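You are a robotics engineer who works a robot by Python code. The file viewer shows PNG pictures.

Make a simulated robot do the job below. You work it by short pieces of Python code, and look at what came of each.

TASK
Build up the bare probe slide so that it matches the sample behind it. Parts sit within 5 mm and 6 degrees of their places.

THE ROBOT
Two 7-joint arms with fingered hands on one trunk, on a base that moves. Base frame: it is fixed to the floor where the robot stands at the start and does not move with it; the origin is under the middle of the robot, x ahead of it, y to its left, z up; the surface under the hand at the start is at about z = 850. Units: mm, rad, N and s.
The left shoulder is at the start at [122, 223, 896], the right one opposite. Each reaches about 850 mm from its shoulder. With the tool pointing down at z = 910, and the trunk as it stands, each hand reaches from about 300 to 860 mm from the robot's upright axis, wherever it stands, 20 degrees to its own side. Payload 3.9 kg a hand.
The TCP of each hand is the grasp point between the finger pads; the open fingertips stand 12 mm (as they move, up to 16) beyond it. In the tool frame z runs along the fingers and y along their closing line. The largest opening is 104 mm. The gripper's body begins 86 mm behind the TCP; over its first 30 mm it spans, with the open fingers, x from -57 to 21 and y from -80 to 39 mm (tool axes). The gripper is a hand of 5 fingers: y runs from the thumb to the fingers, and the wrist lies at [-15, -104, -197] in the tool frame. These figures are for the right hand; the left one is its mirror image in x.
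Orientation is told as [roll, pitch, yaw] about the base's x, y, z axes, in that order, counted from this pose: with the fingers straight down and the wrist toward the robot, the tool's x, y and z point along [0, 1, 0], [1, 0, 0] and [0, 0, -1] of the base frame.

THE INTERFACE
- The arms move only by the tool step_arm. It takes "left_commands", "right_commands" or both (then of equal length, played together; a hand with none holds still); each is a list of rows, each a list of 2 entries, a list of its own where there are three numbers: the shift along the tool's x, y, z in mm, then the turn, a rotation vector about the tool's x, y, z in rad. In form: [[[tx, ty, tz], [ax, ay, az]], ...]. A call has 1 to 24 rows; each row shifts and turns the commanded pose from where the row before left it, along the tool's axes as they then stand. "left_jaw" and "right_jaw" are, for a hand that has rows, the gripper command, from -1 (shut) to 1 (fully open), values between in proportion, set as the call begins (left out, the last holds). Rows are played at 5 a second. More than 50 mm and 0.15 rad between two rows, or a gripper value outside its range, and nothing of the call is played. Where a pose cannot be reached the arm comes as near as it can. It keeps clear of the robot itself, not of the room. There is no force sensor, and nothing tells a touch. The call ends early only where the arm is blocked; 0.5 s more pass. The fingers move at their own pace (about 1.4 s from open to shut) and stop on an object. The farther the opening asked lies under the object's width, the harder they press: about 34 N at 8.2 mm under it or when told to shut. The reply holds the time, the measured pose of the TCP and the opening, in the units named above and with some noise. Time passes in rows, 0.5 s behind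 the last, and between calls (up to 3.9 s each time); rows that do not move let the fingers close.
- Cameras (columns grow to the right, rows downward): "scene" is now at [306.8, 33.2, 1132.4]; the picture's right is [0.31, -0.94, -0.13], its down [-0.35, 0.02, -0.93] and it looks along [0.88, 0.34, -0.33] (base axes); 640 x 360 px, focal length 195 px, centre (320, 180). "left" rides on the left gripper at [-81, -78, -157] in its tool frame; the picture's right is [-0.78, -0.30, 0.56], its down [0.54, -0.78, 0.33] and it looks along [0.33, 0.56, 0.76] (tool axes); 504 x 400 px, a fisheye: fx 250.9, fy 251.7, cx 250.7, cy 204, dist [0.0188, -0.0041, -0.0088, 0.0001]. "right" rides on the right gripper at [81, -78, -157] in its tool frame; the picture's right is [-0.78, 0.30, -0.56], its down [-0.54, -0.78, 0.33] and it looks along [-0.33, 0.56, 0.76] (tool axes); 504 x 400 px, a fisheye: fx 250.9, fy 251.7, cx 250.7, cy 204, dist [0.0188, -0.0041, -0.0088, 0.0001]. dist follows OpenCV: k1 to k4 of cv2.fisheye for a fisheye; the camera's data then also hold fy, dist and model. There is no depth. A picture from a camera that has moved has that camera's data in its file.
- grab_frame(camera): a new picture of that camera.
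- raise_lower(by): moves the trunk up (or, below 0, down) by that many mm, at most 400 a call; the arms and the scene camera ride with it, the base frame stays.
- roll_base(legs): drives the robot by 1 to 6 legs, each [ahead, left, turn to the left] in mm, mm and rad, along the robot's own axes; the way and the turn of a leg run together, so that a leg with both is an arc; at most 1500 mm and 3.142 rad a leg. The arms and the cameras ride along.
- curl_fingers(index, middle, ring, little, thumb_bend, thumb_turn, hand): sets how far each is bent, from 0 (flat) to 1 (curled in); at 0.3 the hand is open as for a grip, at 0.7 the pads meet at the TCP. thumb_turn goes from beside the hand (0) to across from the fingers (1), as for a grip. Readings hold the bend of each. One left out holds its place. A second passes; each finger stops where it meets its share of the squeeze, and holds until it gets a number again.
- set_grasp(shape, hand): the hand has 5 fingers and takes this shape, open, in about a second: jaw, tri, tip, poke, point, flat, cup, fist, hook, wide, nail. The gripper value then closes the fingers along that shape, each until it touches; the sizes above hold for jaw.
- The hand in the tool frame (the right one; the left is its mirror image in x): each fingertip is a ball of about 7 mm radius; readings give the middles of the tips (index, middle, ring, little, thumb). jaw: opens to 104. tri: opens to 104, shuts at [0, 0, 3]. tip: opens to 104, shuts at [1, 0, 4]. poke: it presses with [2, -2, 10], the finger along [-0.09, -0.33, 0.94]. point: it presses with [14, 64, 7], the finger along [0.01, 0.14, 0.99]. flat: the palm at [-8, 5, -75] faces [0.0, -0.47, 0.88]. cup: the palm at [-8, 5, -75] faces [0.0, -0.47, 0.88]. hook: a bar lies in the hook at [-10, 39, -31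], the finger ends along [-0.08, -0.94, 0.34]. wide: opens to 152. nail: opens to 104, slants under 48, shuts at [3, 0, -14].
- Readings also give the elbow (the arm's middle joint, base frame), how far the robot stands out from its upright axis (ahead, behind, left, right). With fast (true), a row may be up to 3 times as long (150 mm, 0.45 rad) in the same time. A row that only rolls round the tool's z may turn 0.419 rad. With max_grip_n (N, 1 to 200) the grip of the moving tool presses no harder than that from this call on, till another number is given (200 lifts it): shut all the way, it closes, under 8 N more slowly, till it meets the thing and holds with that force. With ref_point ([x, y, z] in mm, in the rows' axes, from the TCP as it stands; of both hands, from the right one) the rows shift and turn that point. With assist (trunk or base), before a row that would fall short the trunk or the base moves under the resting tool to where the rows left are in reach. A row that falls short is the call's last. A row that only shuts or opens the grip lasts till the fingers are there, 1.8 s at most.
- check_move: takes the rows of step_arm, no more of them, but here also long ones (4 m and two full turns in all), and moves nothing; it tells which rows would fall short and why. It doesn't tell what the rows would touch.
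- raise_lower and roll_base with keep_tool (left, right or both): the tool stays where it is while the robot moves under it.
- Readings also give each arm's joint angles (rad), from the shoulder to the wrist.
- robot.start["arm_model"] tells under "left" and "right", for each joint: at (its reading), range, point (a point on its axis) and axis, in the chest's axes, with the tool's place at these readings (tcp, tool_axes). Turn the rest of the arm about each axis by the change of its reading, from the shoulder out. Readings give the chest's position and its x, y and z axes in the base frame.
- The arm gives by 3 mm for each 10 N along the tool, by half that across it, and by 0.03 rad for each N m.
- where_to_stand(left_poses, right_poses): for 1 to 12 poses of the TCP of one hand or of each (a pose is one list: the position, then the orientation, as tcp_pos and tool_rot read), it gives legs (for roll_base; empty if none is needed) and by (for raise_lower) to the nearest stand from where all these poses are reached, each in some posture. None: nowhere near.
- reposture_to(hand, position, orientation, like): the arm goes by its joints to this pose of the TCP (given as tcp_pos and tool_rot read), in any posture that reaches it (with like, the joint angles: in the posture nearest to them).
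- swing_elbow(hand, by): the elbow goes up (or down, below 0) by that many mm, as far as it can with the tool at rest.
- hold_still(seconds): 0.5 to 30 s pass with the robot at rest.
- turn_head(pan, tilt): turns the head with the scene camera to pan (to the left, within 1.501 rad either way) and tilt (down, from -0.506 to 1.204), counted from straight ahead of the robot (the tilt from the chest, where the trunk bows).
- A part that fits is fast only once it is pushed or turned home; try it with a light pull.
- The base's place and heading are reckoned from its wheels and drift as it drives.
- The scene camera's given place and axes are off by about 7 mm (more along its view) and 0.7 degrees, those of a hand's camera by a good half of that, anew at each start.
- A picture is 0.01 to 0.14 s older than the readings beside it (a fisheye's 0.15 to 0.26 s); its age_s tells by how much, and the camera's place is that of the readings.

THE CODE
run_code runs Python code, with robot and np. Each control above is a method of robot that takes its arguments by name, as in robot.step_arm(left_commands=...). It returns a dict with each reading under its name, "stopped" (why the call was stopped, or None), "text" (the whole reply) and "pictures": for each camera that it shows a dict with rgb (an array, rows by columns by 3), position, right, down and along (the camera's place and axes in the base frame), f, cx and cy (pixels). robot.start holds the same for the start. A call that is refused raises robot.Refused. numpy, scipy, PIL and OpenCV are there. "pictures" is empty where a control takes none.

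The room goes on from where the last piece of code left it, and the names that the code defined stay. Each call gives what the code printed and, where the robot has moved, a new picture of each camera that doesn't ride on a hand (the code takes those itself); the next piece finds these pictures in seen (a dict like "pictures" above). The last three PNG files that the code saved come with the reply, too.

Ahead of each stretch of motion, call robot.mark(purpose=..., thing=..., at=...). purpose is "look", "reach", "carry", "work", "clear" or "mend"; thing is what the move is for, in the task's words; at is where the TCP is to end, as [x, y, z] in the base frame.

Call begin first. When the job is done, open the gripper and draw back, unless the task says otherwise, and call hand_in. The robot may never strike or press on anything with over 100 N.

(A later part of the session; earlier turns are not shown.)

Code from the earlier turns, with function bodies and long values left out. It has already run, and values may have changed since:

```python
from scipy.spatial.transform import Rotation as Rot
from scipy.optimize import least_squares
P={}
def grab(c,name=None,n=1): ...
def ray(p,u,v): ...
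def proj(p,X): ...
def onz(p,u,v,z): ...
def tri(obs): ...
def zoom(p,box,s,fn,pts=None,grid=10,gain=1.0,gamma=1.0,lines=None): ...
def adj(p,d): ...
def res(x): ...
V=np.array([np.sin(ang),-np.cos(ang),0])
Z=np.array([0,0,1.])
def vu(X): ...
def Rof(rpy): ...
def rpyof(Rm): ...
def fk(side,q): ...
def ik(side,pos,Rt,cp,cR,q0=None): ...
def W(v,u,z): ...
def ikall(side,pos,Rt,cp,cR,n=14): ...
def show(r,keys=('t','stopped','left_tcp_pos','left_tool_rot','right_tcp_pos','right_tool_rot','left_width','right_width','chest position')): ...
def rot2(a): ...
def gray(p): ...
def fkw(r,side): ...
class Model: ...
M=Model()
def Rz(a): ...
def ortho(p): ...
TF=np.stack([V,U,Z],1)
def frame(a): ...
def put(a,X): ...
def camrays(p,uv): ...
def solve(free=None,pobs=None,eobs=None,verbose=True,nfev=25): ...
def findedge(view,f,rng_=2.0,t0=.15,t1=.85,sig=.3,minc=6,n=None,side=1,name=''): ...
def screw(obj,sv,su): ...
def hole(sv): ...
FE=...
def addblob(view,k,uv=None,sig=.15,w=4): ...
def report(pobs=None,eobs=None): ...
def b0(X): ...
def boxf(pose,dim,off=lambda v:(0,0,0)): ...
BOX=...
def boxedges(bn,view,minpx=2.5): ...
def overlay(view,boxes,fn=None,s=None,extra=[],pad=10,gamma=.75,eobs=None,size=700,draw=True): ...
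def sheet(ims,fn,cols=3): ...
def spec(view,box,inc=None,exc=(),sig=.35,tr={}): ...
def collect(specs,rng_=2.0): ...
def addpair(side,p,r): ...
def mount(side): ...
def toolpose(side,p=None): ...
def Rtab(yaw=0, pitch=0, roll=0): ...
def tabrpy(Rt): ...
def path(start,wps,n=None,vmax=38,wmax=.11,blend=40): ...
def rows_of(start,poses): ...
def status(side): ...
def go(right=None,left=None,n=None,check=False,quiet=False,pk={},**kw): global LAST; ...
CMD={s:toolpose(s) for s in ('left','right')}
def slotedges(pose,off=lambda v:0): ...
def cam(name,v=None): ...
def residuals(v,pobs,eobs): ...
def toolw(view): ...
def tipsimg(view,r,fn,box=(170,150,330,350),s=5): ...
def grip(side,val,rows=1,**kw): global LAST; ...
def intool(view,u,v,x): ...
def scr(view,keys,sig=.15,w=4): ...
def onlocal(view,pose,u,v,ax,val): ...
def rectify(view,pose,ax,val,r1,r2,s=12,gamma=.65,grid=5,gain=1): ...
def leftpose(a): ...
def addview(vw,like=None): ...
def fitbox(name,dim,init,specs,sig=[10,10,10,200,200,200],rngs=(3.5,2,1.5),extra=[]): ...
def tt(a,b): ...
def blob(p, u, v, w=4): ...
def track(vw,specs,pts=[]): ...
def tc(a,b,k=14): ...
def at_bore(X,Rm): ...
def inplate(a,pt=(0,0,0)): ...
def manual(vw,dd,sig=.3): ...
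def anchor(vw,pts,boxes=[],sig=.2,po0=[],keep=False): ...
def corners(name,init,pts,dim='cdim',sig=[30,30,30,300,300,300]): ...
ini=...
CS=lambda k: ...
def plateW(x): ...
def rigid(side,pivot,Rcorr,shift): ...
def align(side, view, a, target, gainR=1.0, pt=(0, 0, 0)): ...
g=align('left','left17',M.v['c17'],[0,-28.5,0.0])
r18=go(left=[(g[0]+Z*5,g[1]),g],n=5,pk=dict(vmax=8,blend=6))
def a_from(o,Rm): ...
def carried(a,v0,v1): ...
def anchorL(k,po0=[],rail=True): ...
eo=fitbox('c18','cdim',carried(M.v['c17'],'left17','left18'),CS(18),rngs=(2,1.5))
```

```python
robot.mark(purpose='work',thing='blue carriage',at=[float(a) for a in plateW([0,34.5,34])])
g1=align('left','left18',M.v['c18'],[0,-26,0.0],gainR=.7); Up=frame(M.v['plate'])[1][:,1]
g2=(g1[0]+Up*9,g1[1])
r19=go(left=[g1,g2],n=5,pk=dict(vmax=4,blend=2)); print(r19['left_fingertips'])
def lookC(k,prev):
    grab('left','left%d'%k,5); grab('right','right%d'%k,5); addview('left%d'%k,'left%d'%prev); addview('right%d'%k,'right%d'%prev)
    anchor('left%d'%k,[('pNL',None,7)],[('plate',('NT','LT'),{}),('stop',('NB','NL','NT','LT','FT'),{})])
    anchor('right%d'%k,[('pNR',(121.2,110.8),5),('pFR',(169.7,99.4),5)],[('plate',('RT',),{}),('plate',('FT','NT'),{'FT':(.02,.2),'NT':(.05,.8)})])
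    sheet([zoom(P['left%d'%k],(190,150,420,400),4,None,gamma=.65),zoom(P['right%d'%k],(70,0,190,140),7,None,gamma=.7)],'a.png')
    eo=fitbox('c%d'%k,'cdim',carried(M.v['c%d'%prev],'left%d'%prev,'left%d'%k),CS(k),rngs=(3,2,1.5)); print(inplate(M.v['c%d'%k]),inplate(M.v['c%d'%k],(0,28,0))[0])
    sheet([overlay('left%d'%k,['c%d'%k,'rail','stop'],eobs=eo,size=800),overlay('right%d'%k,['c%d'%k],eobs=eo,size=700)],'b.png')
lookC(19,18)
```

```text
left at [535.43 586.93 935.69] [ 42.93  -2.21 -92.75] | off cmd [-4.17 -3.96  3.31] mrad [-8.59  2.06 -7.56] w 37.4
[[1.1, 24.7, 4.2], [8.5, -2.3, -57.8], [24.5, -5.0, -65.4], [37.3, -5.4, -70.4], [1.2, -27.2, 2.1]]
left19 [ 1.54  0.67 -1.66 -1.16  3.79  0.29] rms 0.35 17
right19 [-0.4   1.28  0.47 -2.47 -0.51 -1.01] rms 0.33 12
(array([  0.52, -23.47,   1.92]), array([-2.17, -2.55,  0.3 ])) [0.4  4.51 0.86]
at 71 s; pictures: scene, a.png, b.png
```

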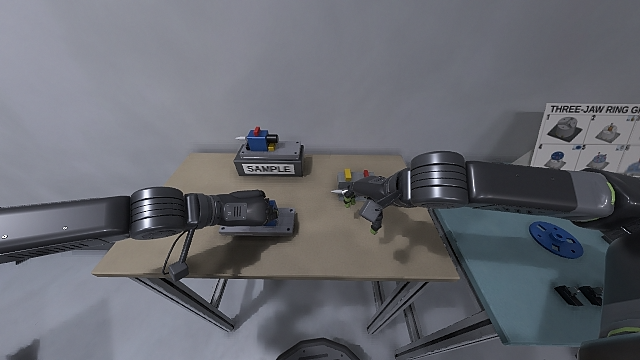

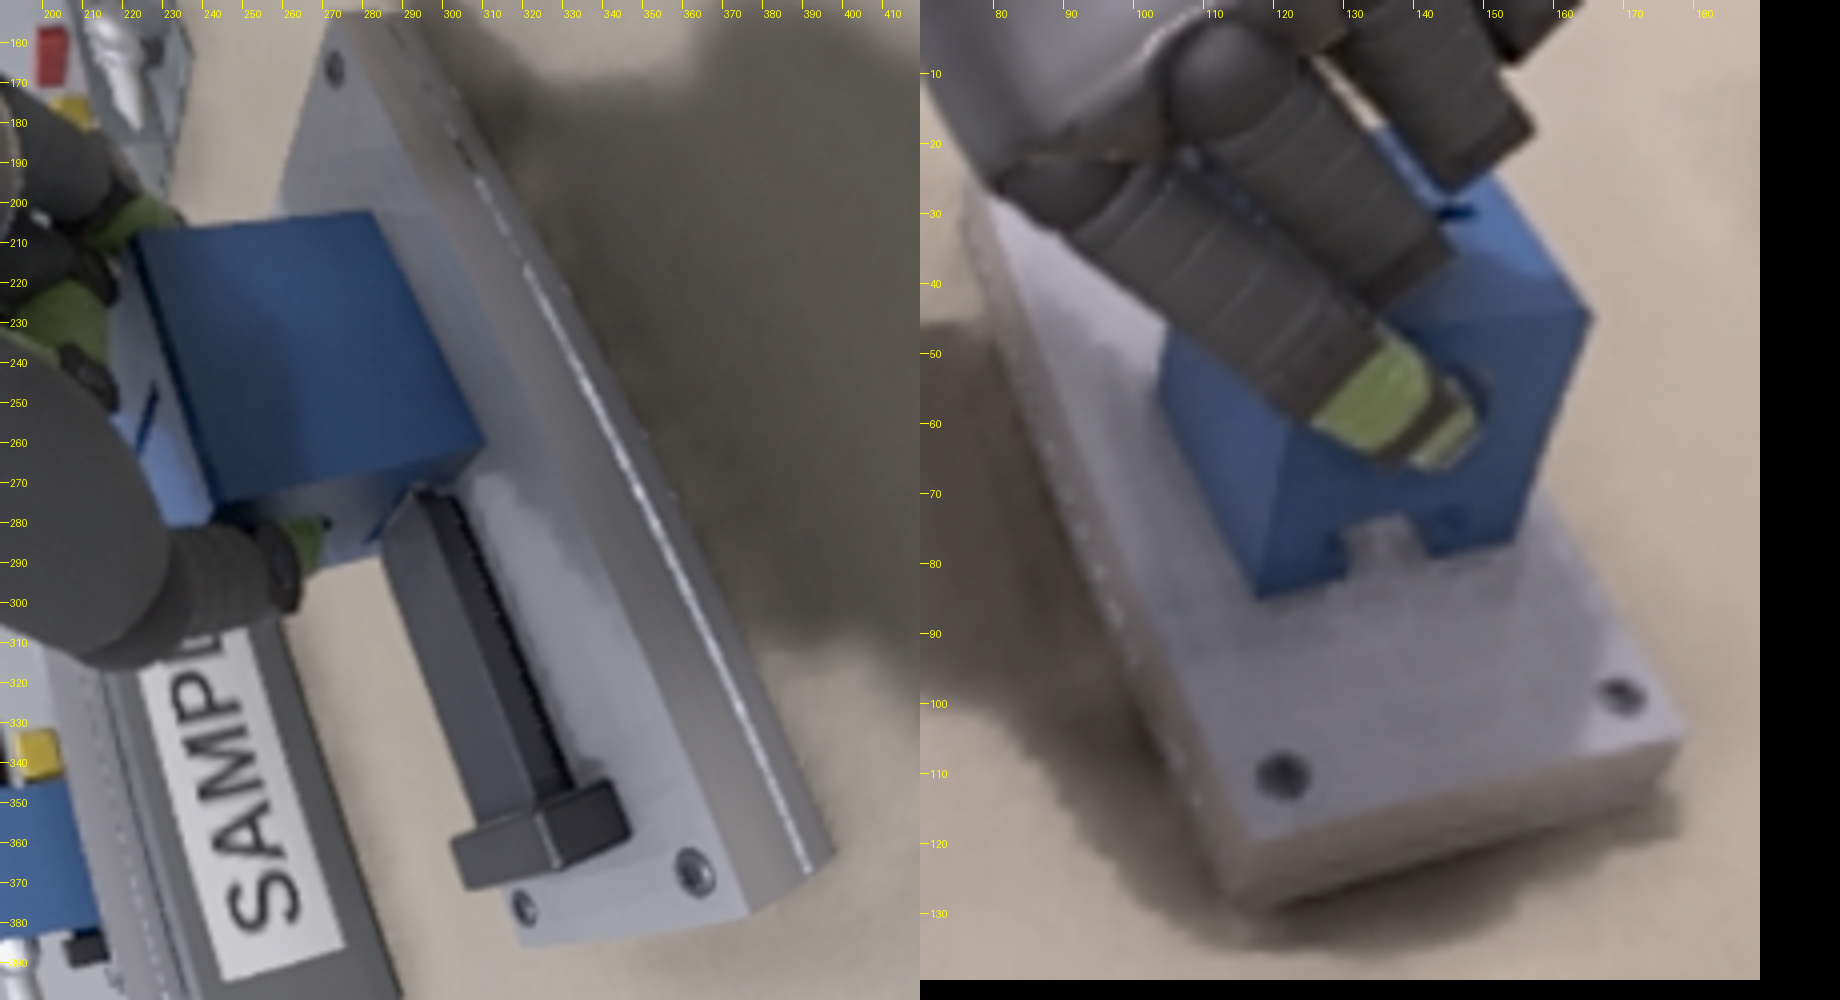

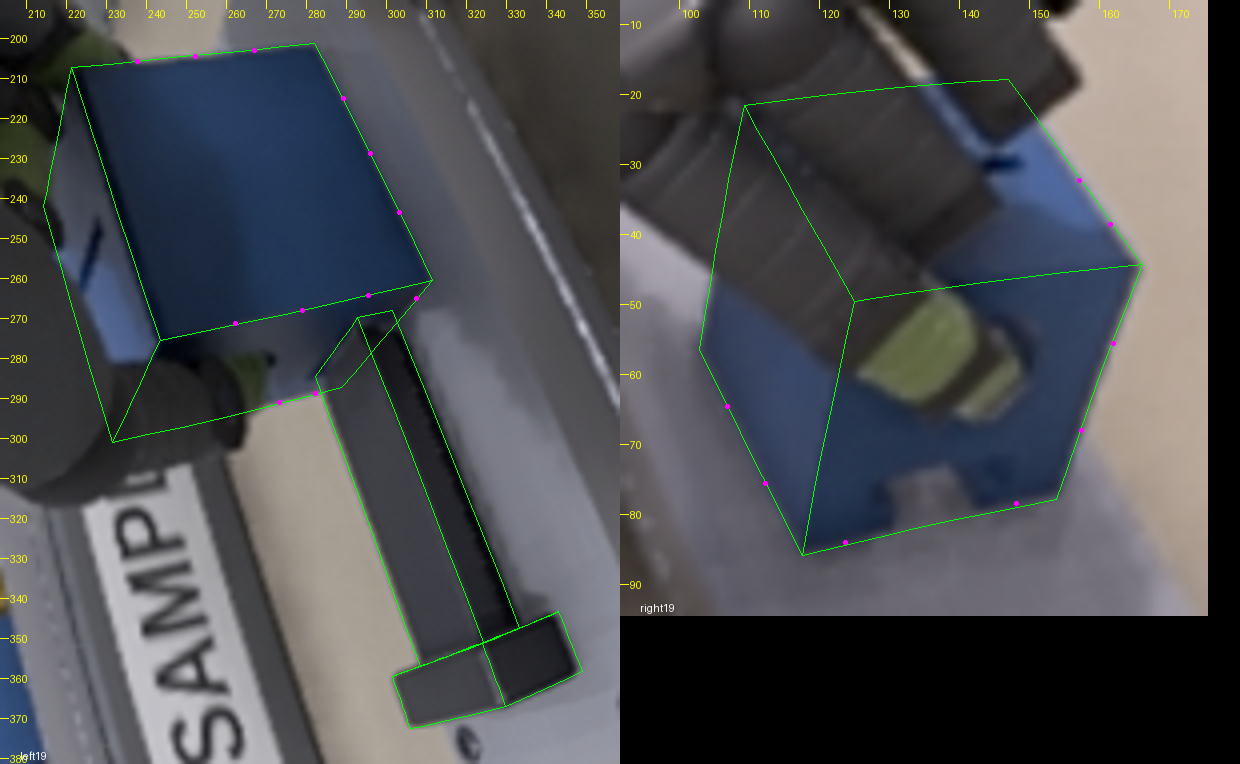

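```python
robot.mark(purpose='mend',thing='blue carriage',at=[float(a) for a in plateW([0,-26,34])])
g3=(g1[0]-Z*3.0-Up*0.5,g1[1])
r20=go(left=[(g1[0]-Z*.5,g1[1]),g3],n=3,pk=dict(vmax=5,blend=2)); print(r20['left_fingertips'])
M.v['c19']=M.v['c18'].copy(); P['left19b']=P['left19']
def lookC(k,prev,init=None):
    grab('left','left%d'%k,5); grab('right','right%d'%k,5); addview('left%d'%k,'left%d'%prev); addview('right%d'%k,'right%d'%prev)
    anchor('left%d'%k,[('pNL',None,7)],[('plate',('NT','LT'),{}),('stop',('NB','NL','NT','LT','FT'),{})])
    anchor('right%d'%k,[('pNR',(121.2,110.8),5),('pFR',(169.7,99.4),5)],[('plate',('RT',),{}),('plate',('FT','NT'),{'FT':(.02,.2),'NT':(.05,.8)})])
    sheet([zoom(P['left%d'%k],(190,150,420,400),4,None,gamma=.65),zoom(P['right%d'%k],(70,0,190,140),7,None,gamma=.7)],'a.png')
    eo=fitbox('c%d'%k,'cdim',carried(M.v['c%d'%prev],'left%d'%prev,'left%d'%k) if init is None else init,CS(k),rngs=(3,2,1.5)); print(inplate(M.v['c%d'%k]),inplate(M.v['c%d'%k],(0,28,0))[0])
    sheet([overlay('left%d'%k,['c%d'%k,'rail','stop'],eobs=eo,size=800),overlay('right%d'%k,['c%d'%k],eobs=eo,size=700)],'b.png')
lookC(20,18)
```

```text
left at [537.63 583.54 934.99] [ 42.97  -1.63 -92.4 ] | off cmd [-1.96  2.15  5.62] mrad [ 1.54  0.88 -1.41] w 38.4
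[[1.5, 23.5, 4.0], [8.5, -2.3, -57.8], [24.5, -5.0, -65.4], [37.3, -5.4, -70.4], [2.4, -28.7, 1.9]]
left20 [ 2.6   0.71 -1.47 -0.54  4.45 -1.06] rms 0.37 17
right20 [ 0.3   0.2  -0.29 -0.99  0.1  -0.07] rms 0.5 12
(array([  1.2 , -23.14,  -0.  ]), array([-0.34, -0.81, -0.28])) [ 1.34  4.86 -0.17]
at 72 s; pictures: scene, a.png, b.png
```

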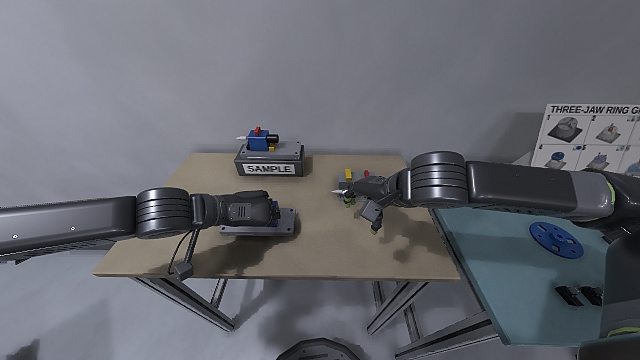

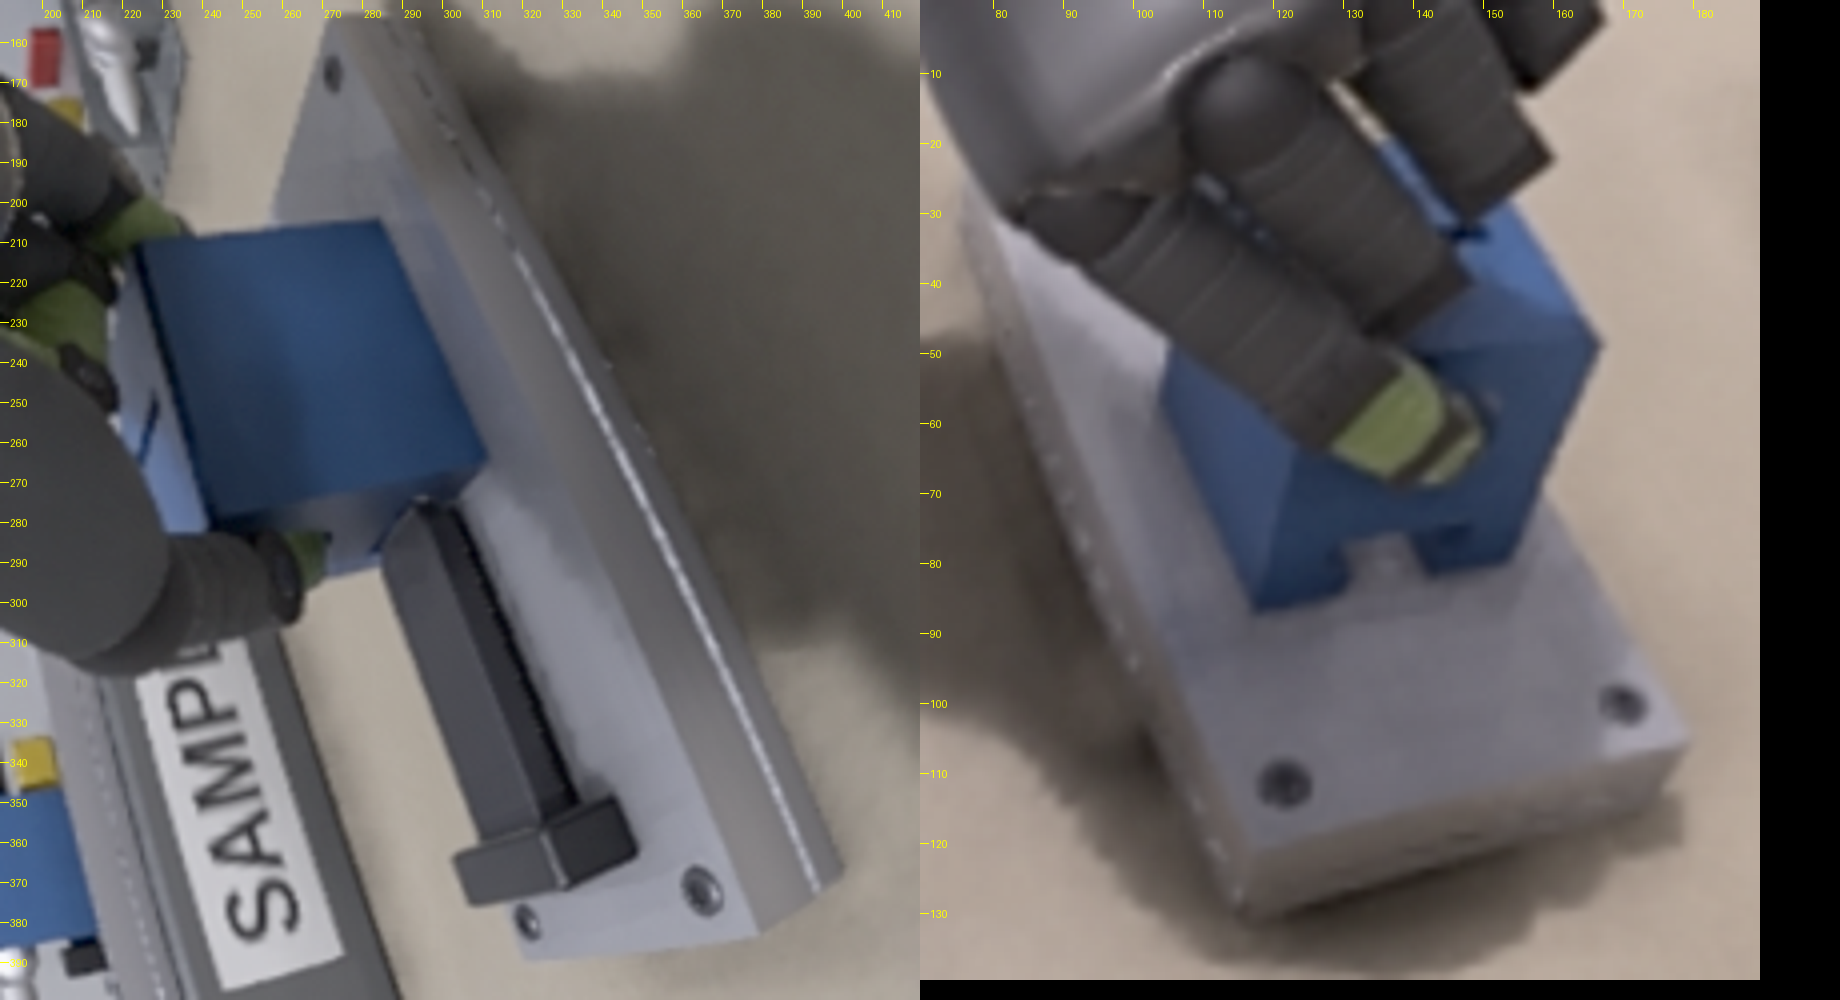

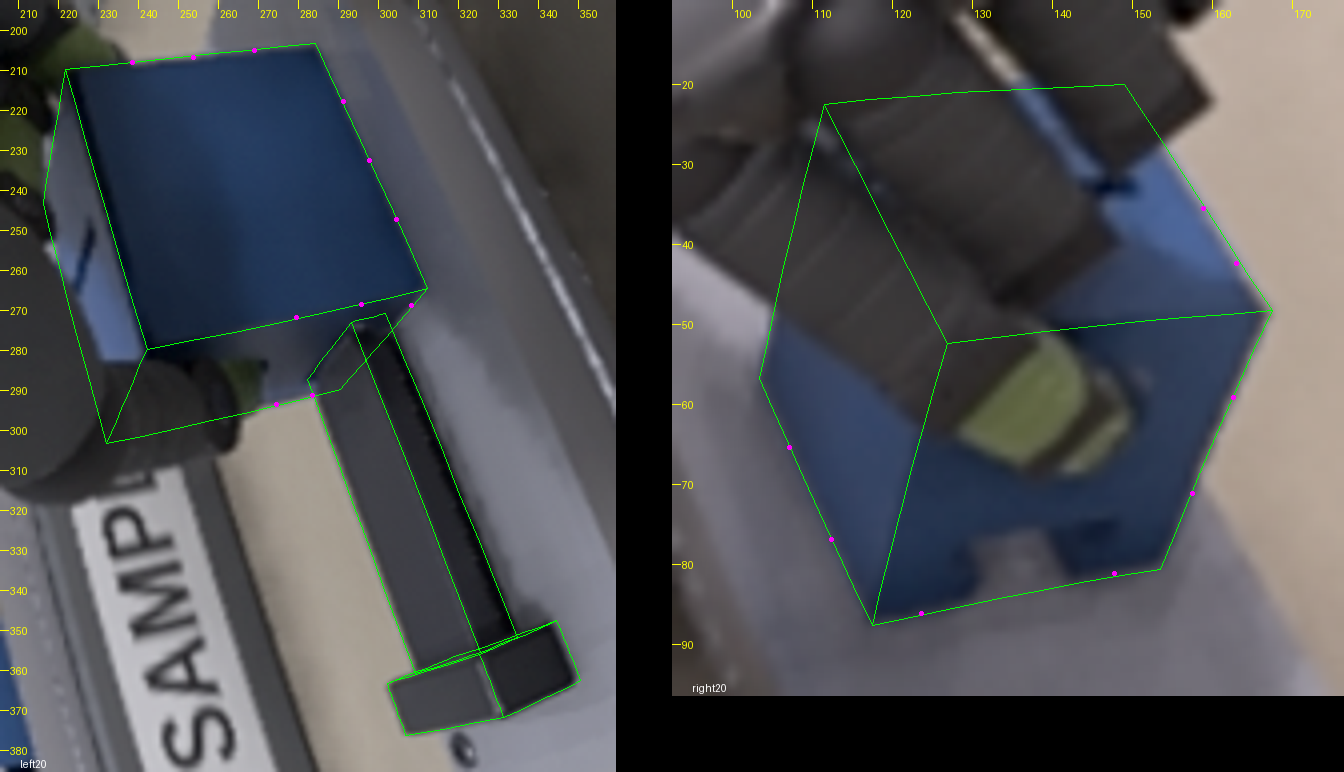

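```python
robot.mark(purpose='work',thing='blue carriage',at=[float(a) for a in plateW([0,34.5,34])])
g4=(g3[0]+Up*11-V*0.8+Z*0.5,g3[1])
r21=go(left=[g4],n=5,pk=dict(vmax=4,blend=2)); print(r21['left_fingertips'])
lookC(21,20)
```

```text
left at [535.69 590.77 934.53] [ 42.9   -1.66 -92.62] | off cmd [-3.11 -1.62  4.65] mrad [ 1.13  2.1  -5.22] w 38.4
[[1.5, 23.5, 4.0], [8.5, -2.3, -57.8], [24.5, -5.0, -65.4], [37.3, -5.4, -70.4], [2.4, -28.7, 1.9]]
miss left21 pNL [358.14 362.7 ] (np.float64(360.2917572928779), np.float64(364.6584156312522), np.float64(104.0))
left21 [ 1.76 -1.01 -0.93 -0.86  2.29 -2.43] rms 0.34 16
right21 [-0.32  0.62  0.97 -1.27 -0.22 -1.03] rms 0.25 12
(array([ -1.  , -18.42,  -0.12]), array([-0.16,  0.  , -0.36])) [-0.82  9.58 -0.2 ]
at 73 s; pictures: scene, a.png, b.png
```

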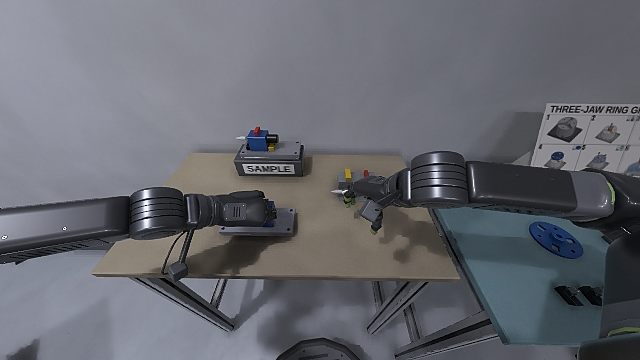

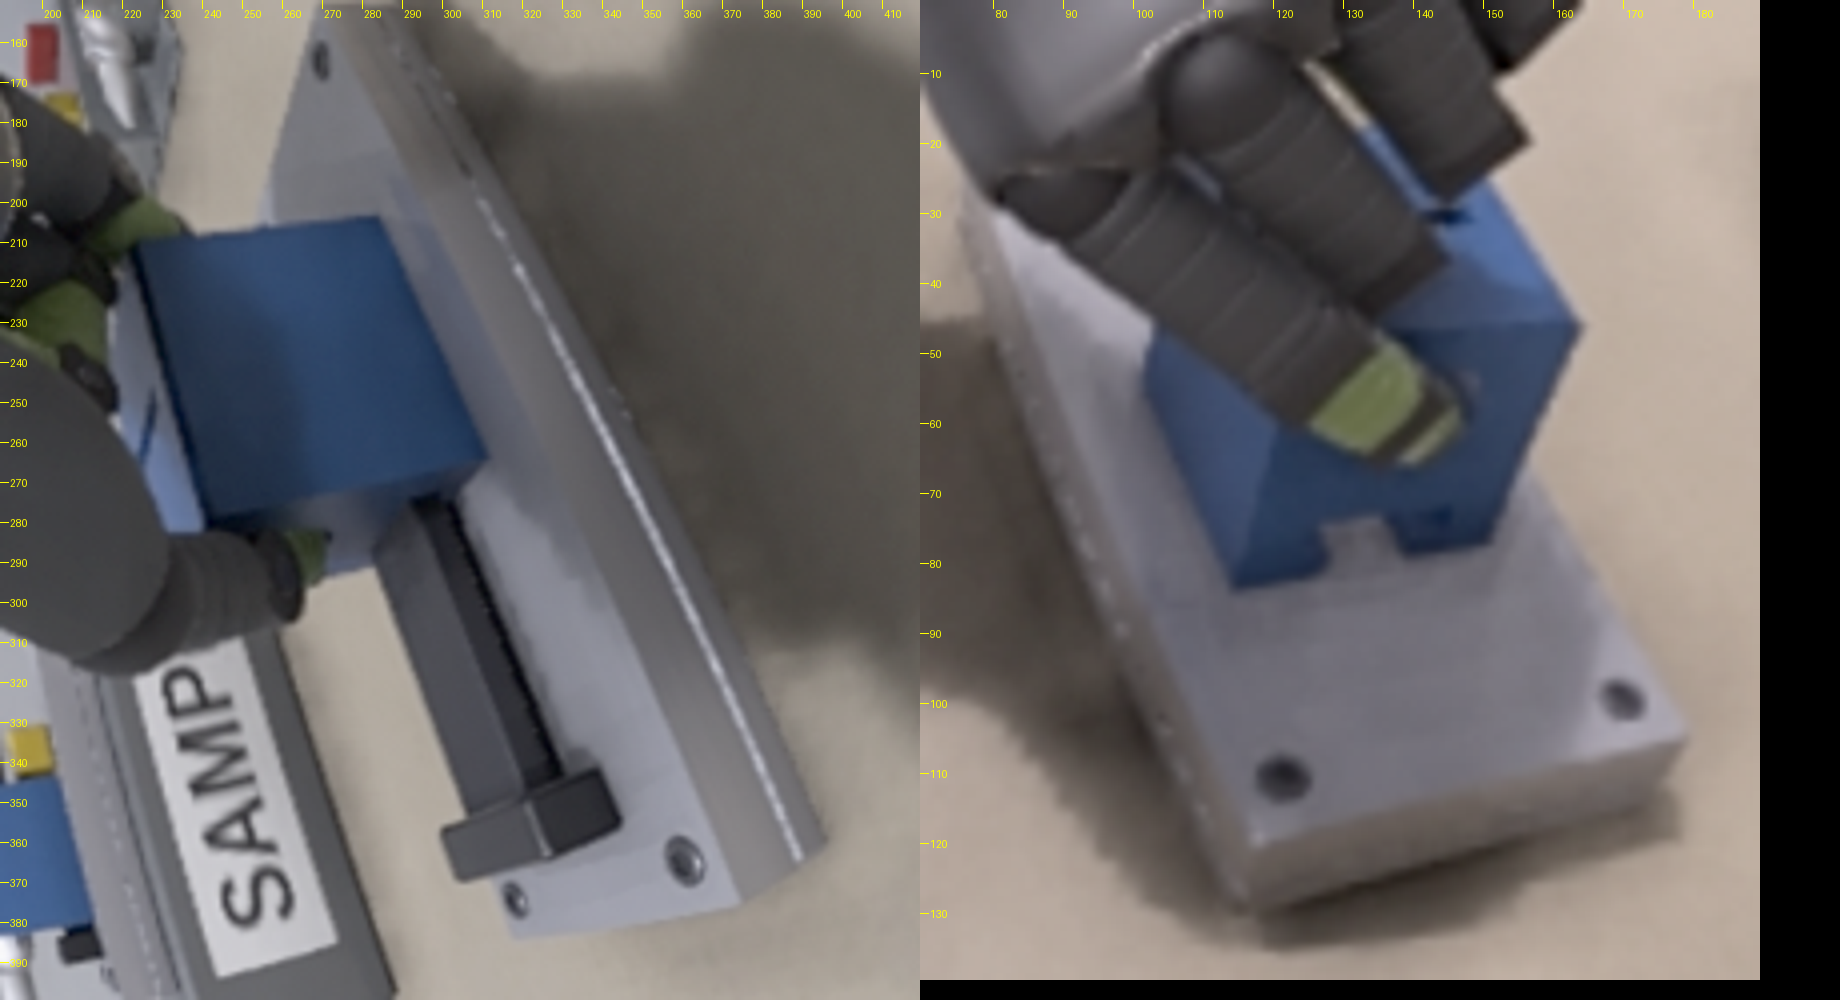

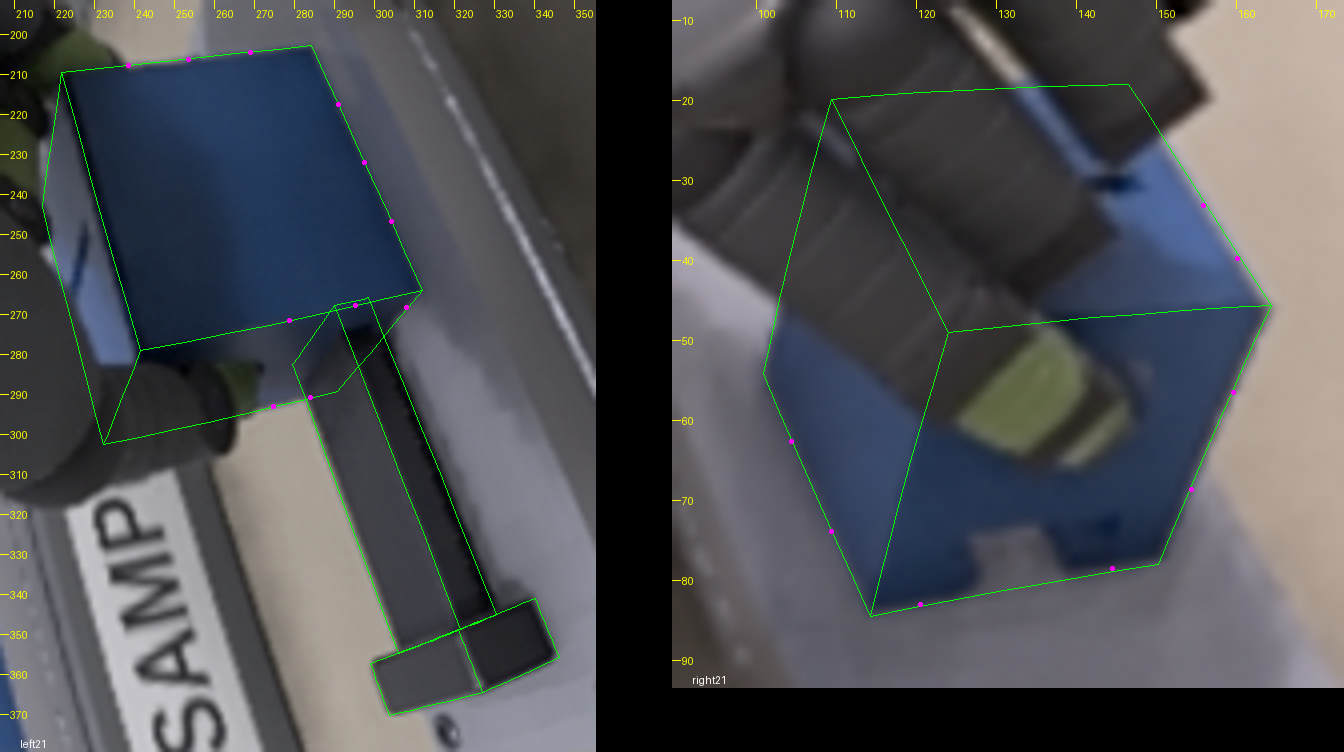

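```python
g5=(g4[0]+Up*3+V*0.8+Z*0.7,g4[1]); g6=(g5[0]+Up*12,g5[1])
r22=go(left=[g5,g6],n=5,pk=dict(vmax=5,blend=2)); print(r22['left_fingertips'])
lookC(22,21)
```

```text
left at [537.32 607.36 935.42] [ 42.9   -1.72 -92.4 ] | off cmd [-2.3  -0.04  4.85] mrad [ 0.01  2.12 -1.55] w 38.3
[[1.5, 23.5, 4.0], [8.5, -2.3, -57.8], [24.5, -5.0, -65.4], [37.3, -5.4, -70.4], [0.7, -28.4, 1.9]]
left22 [ 2.85 -0.89 -0.19  1.4   3.9  -0.4 ] rms 0.38 14
right22 [-0.4   0.97  0.79 -0.72  0.2  -1.14] rms 0.29 12
(array([-0.48, -1.79, -0.78]), array([-0.17,  1.1 , -0.12])) [-0.43 26.21 -0.87]
at 75 s; pictures: scene, a.png, b.png
```

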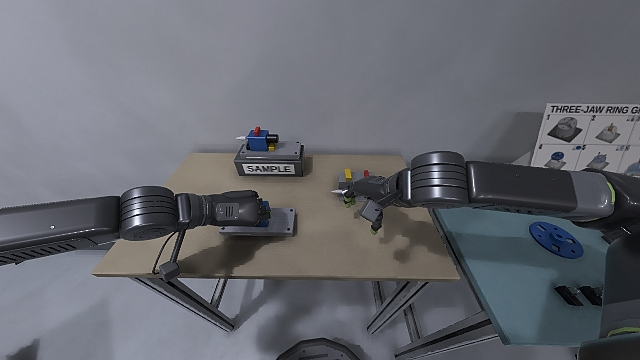

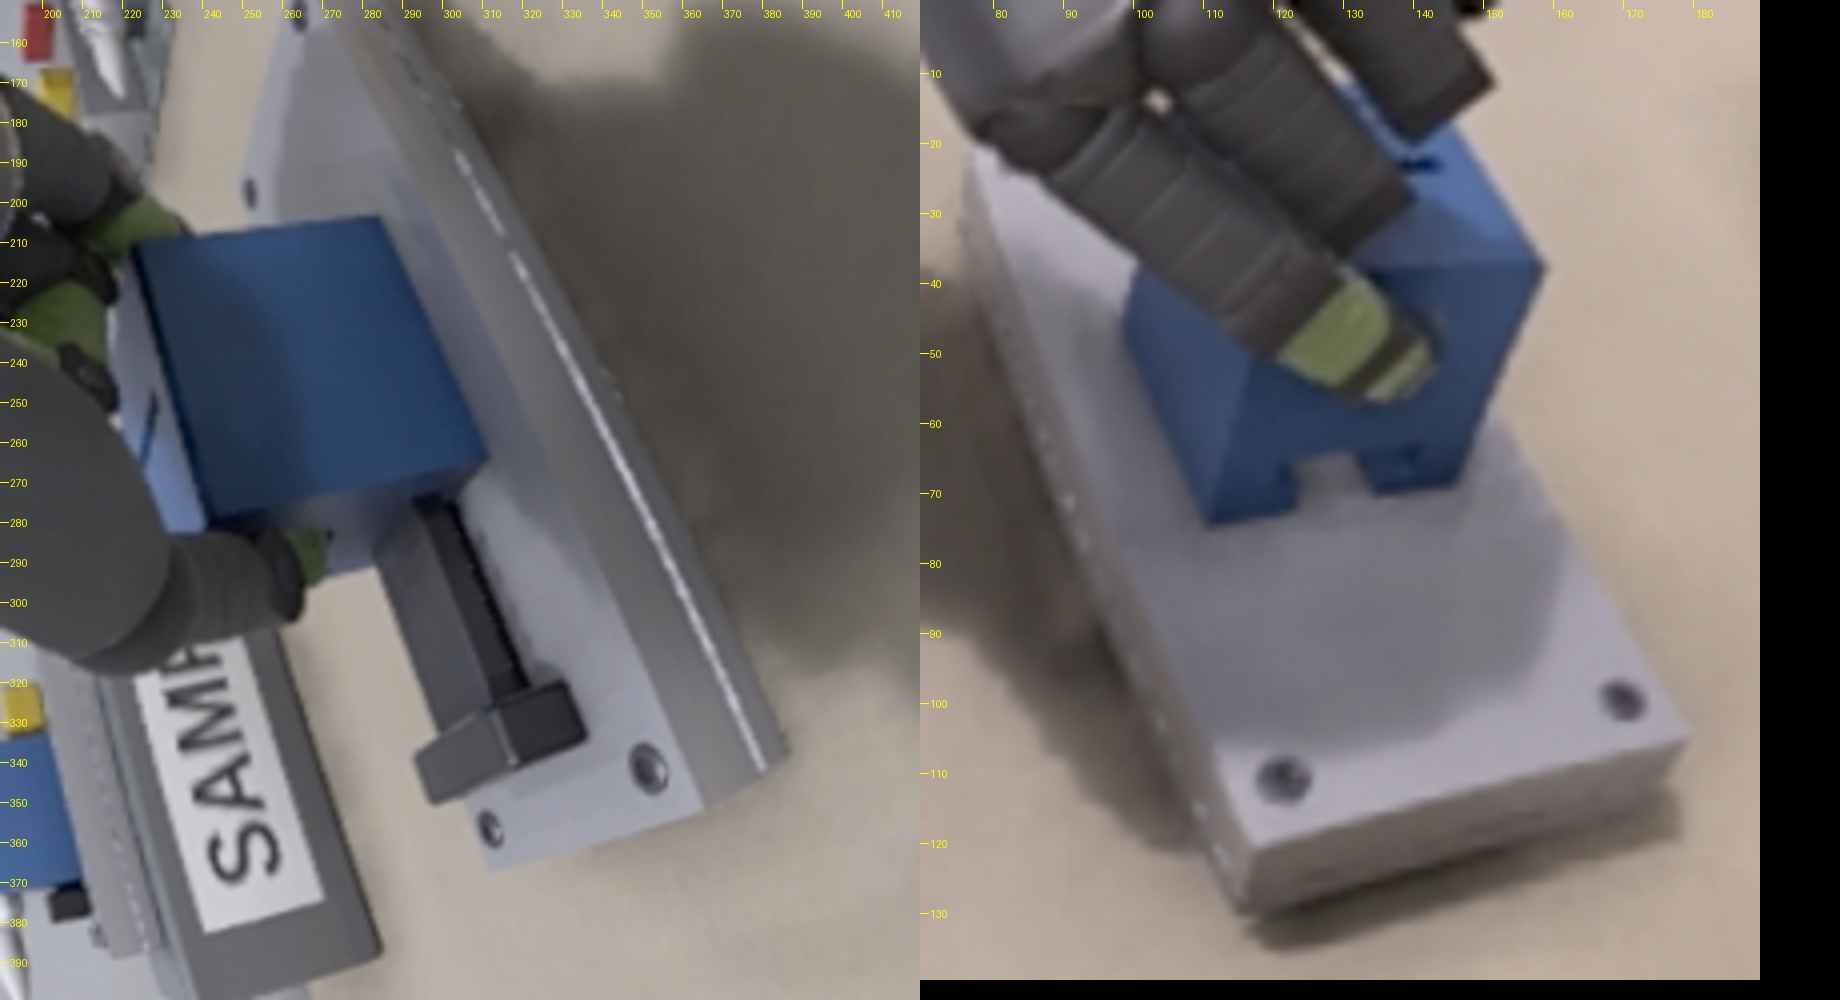

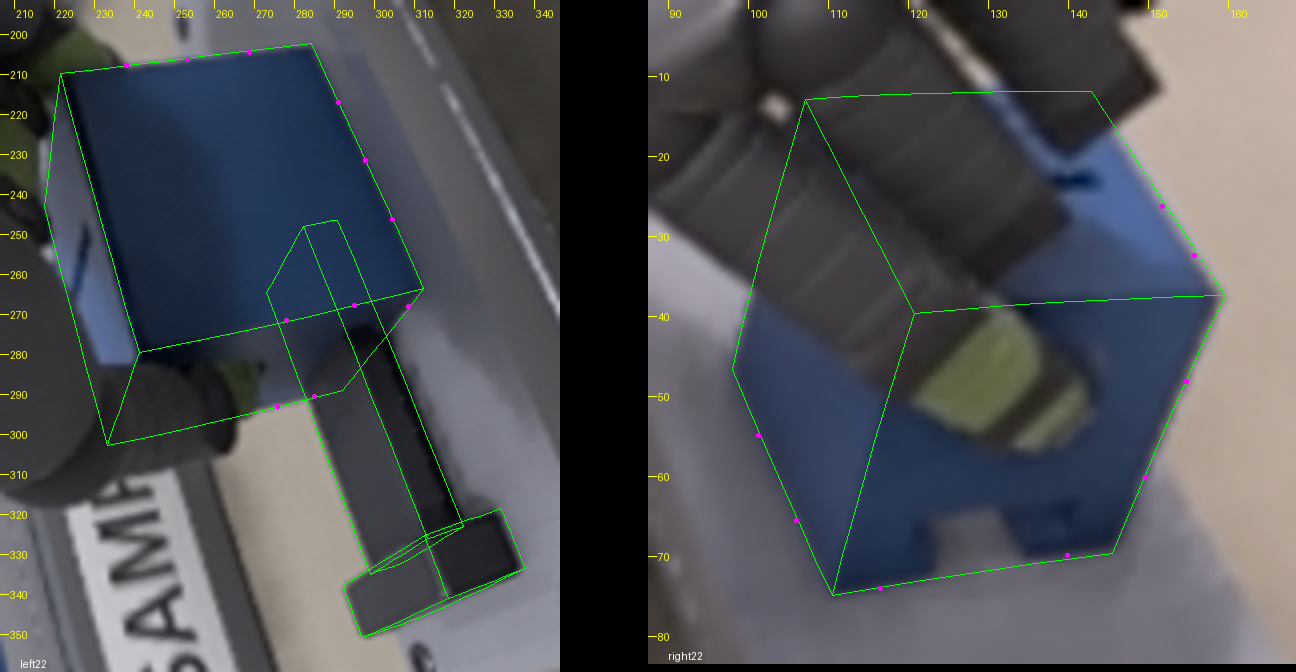

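```python
g7=(g6[0]+Up*40.0+Z*0.5+V*.2,g6[1])
r23=go(left=[g7],n=7,pk=dict(vmax=9,blend=2)); print(r23['left_fingertips'])
k=23;prev=22
grab('left','left23',6); grab('right','right23',6); addview('left23','left22'); addview('right23','right22')
sheet([zoom(P['left%d'%k],(190,90,420,340),4,None,gamma=.65),zoom(P['right%d'%k],(70,0,190,140),7,None,gamma=.7)],'a.png')
```

```text
left at [537.76 645.5  934.75] [ 42.98  -1.57 -92.49] | off cmd [-2.12 -1.89  3.67] mrad [ 2.5   0.62 -2.95] w 39.7
[[0.4, 21.3, 2.5], [8.5, -2.3, -57.8], [24.5, -5.0, -65.4], [37.3, -5.4, -70.4], [0.8, -28.6, 2.0]]
at 76 s; pictures: scene, a.png
```

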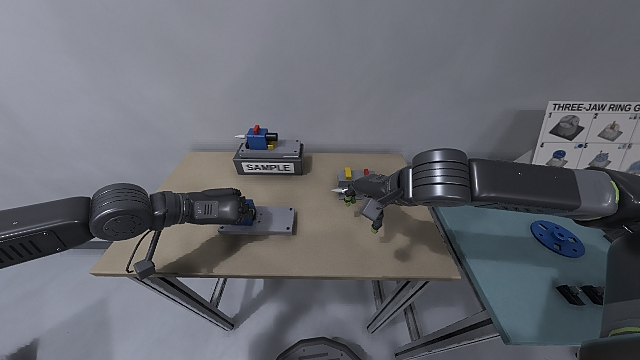

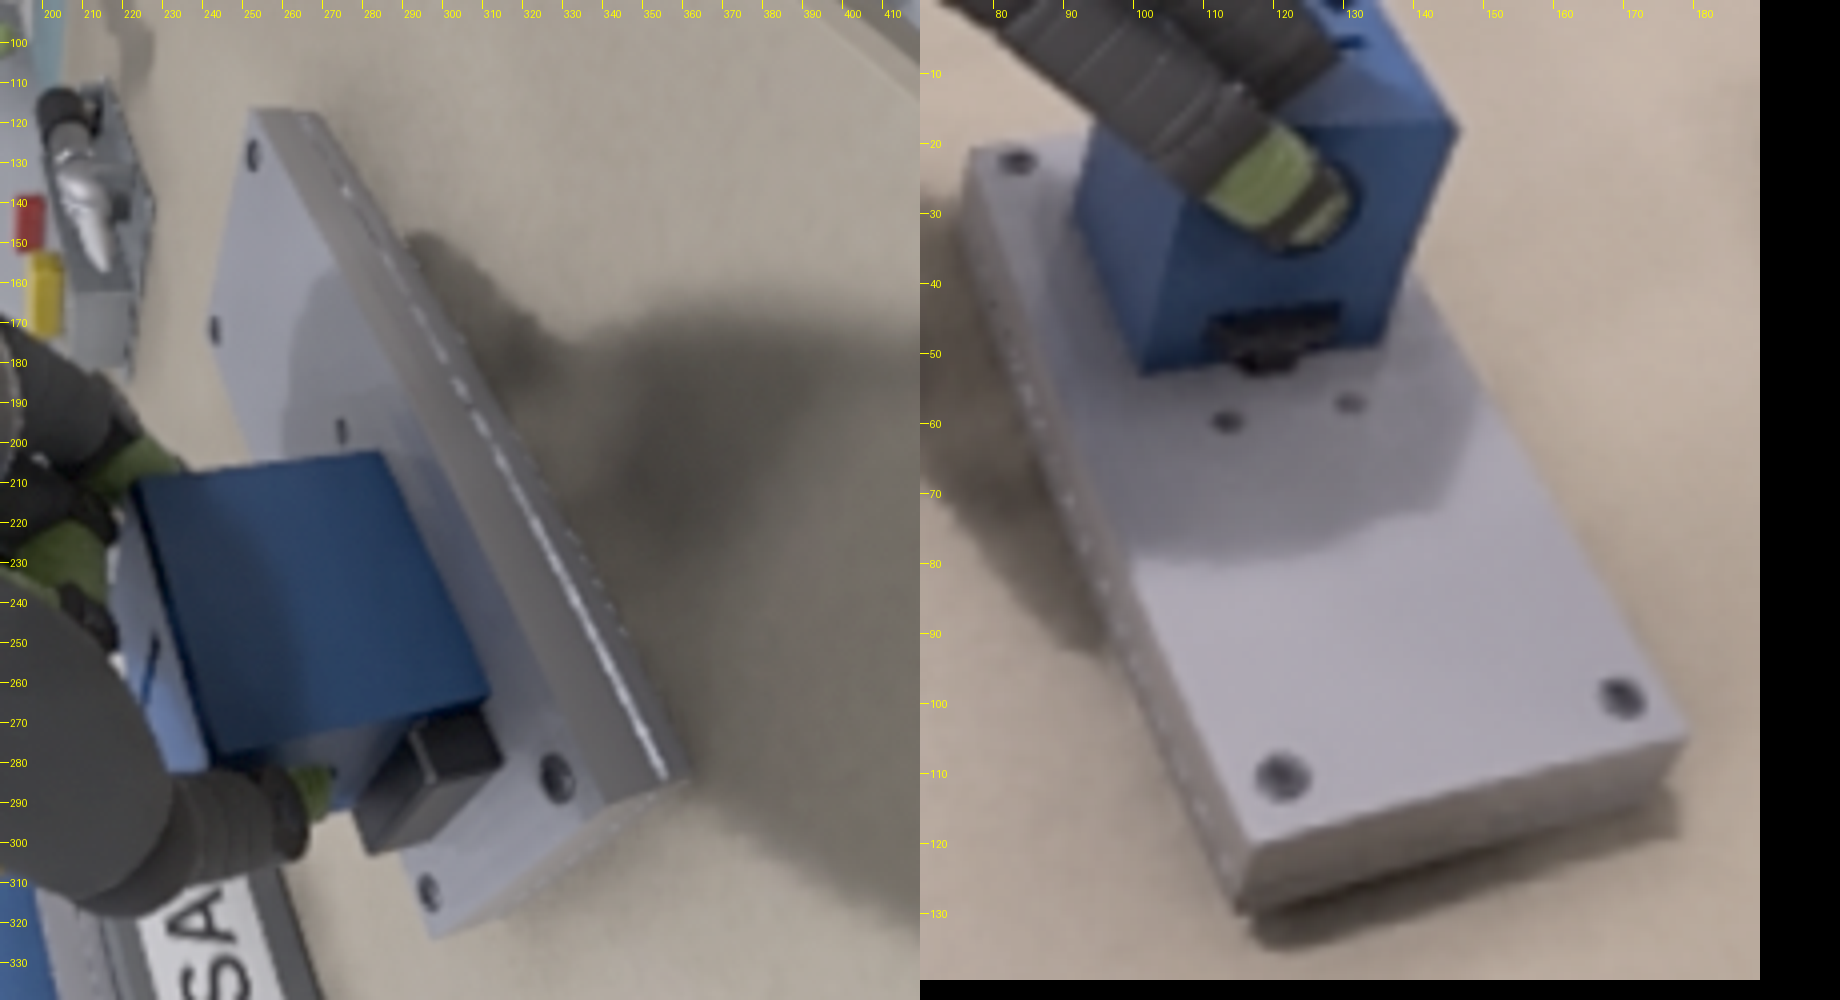

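```python
anchor('left23',[],[('plate',('NT','LT','RT'),{}),('stop',('NB','NL','NT','LT','FT'),{})],po0=manual('left23',dict(pNR=(252.8,128.3),pFR=(243,172),pNL=(328.4,284),pFL=(296.5,312.3),hN=(274.8,197))))
RP=[('pNR',(121.2,110.8),5),('pFR',(169.7,99.4),5),('pNL',(83.4,22.7),3),('hN',(113.3,60),3),('hF',(130.7,57.5),3)]
anchor('right23',RP,[('plate',('RT',),{}),('plate',('FT','NT'),{'FT':(.02,.45),'NT':(.05,.8)})])
sp=[('left23',('NR','NB','NL'),{}),('right23',('NB','FR'),{}),('right23',('RB',),{'RB':(.05,.2)}),('right23',('RB',),{'RB':(.8,.95)})]
eo=fitbox('c23','cdim',carried(M.v['c22'],'left22','left23'),sp,rngs=(3,2,1.5)); print(inplate(M.v['c23']),inplate(M.v['c23'],(0,28,0))[0])
sheet([overlay('left23',['c23','stop'],eobs=eo,size=700),overlay('right23',['c23'],eobs=eo,size=700)],'b.png')
sheet([rectify('left23','plate',0,-21.5,(-20,95),(-5,60),8),rectify('left17','samp',0,-21.5,(-20,95),(-5,60),8),rectify('right7','samp',0,-21.5,(-20,95),(-5,60),8),rectify('left8','samp',0,-21.5,(-20,95),(-5,60),8)],'a.png',cols=2)
```

```text
left23 [ 2.12 -0.   -1.53 -1.03  1.48 -2.61] rms 0.56 28
right23 [-0.01  0.52  1.09 -1.63 -0.11  1.15] rms 0.38 19
(array([-0.34, 37.75,  0.  ]), array([-0.36,  0.22,  0.11])) [-0.39 65.75 -0.17]
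at 76 s; pictures: b.png, a.png
```

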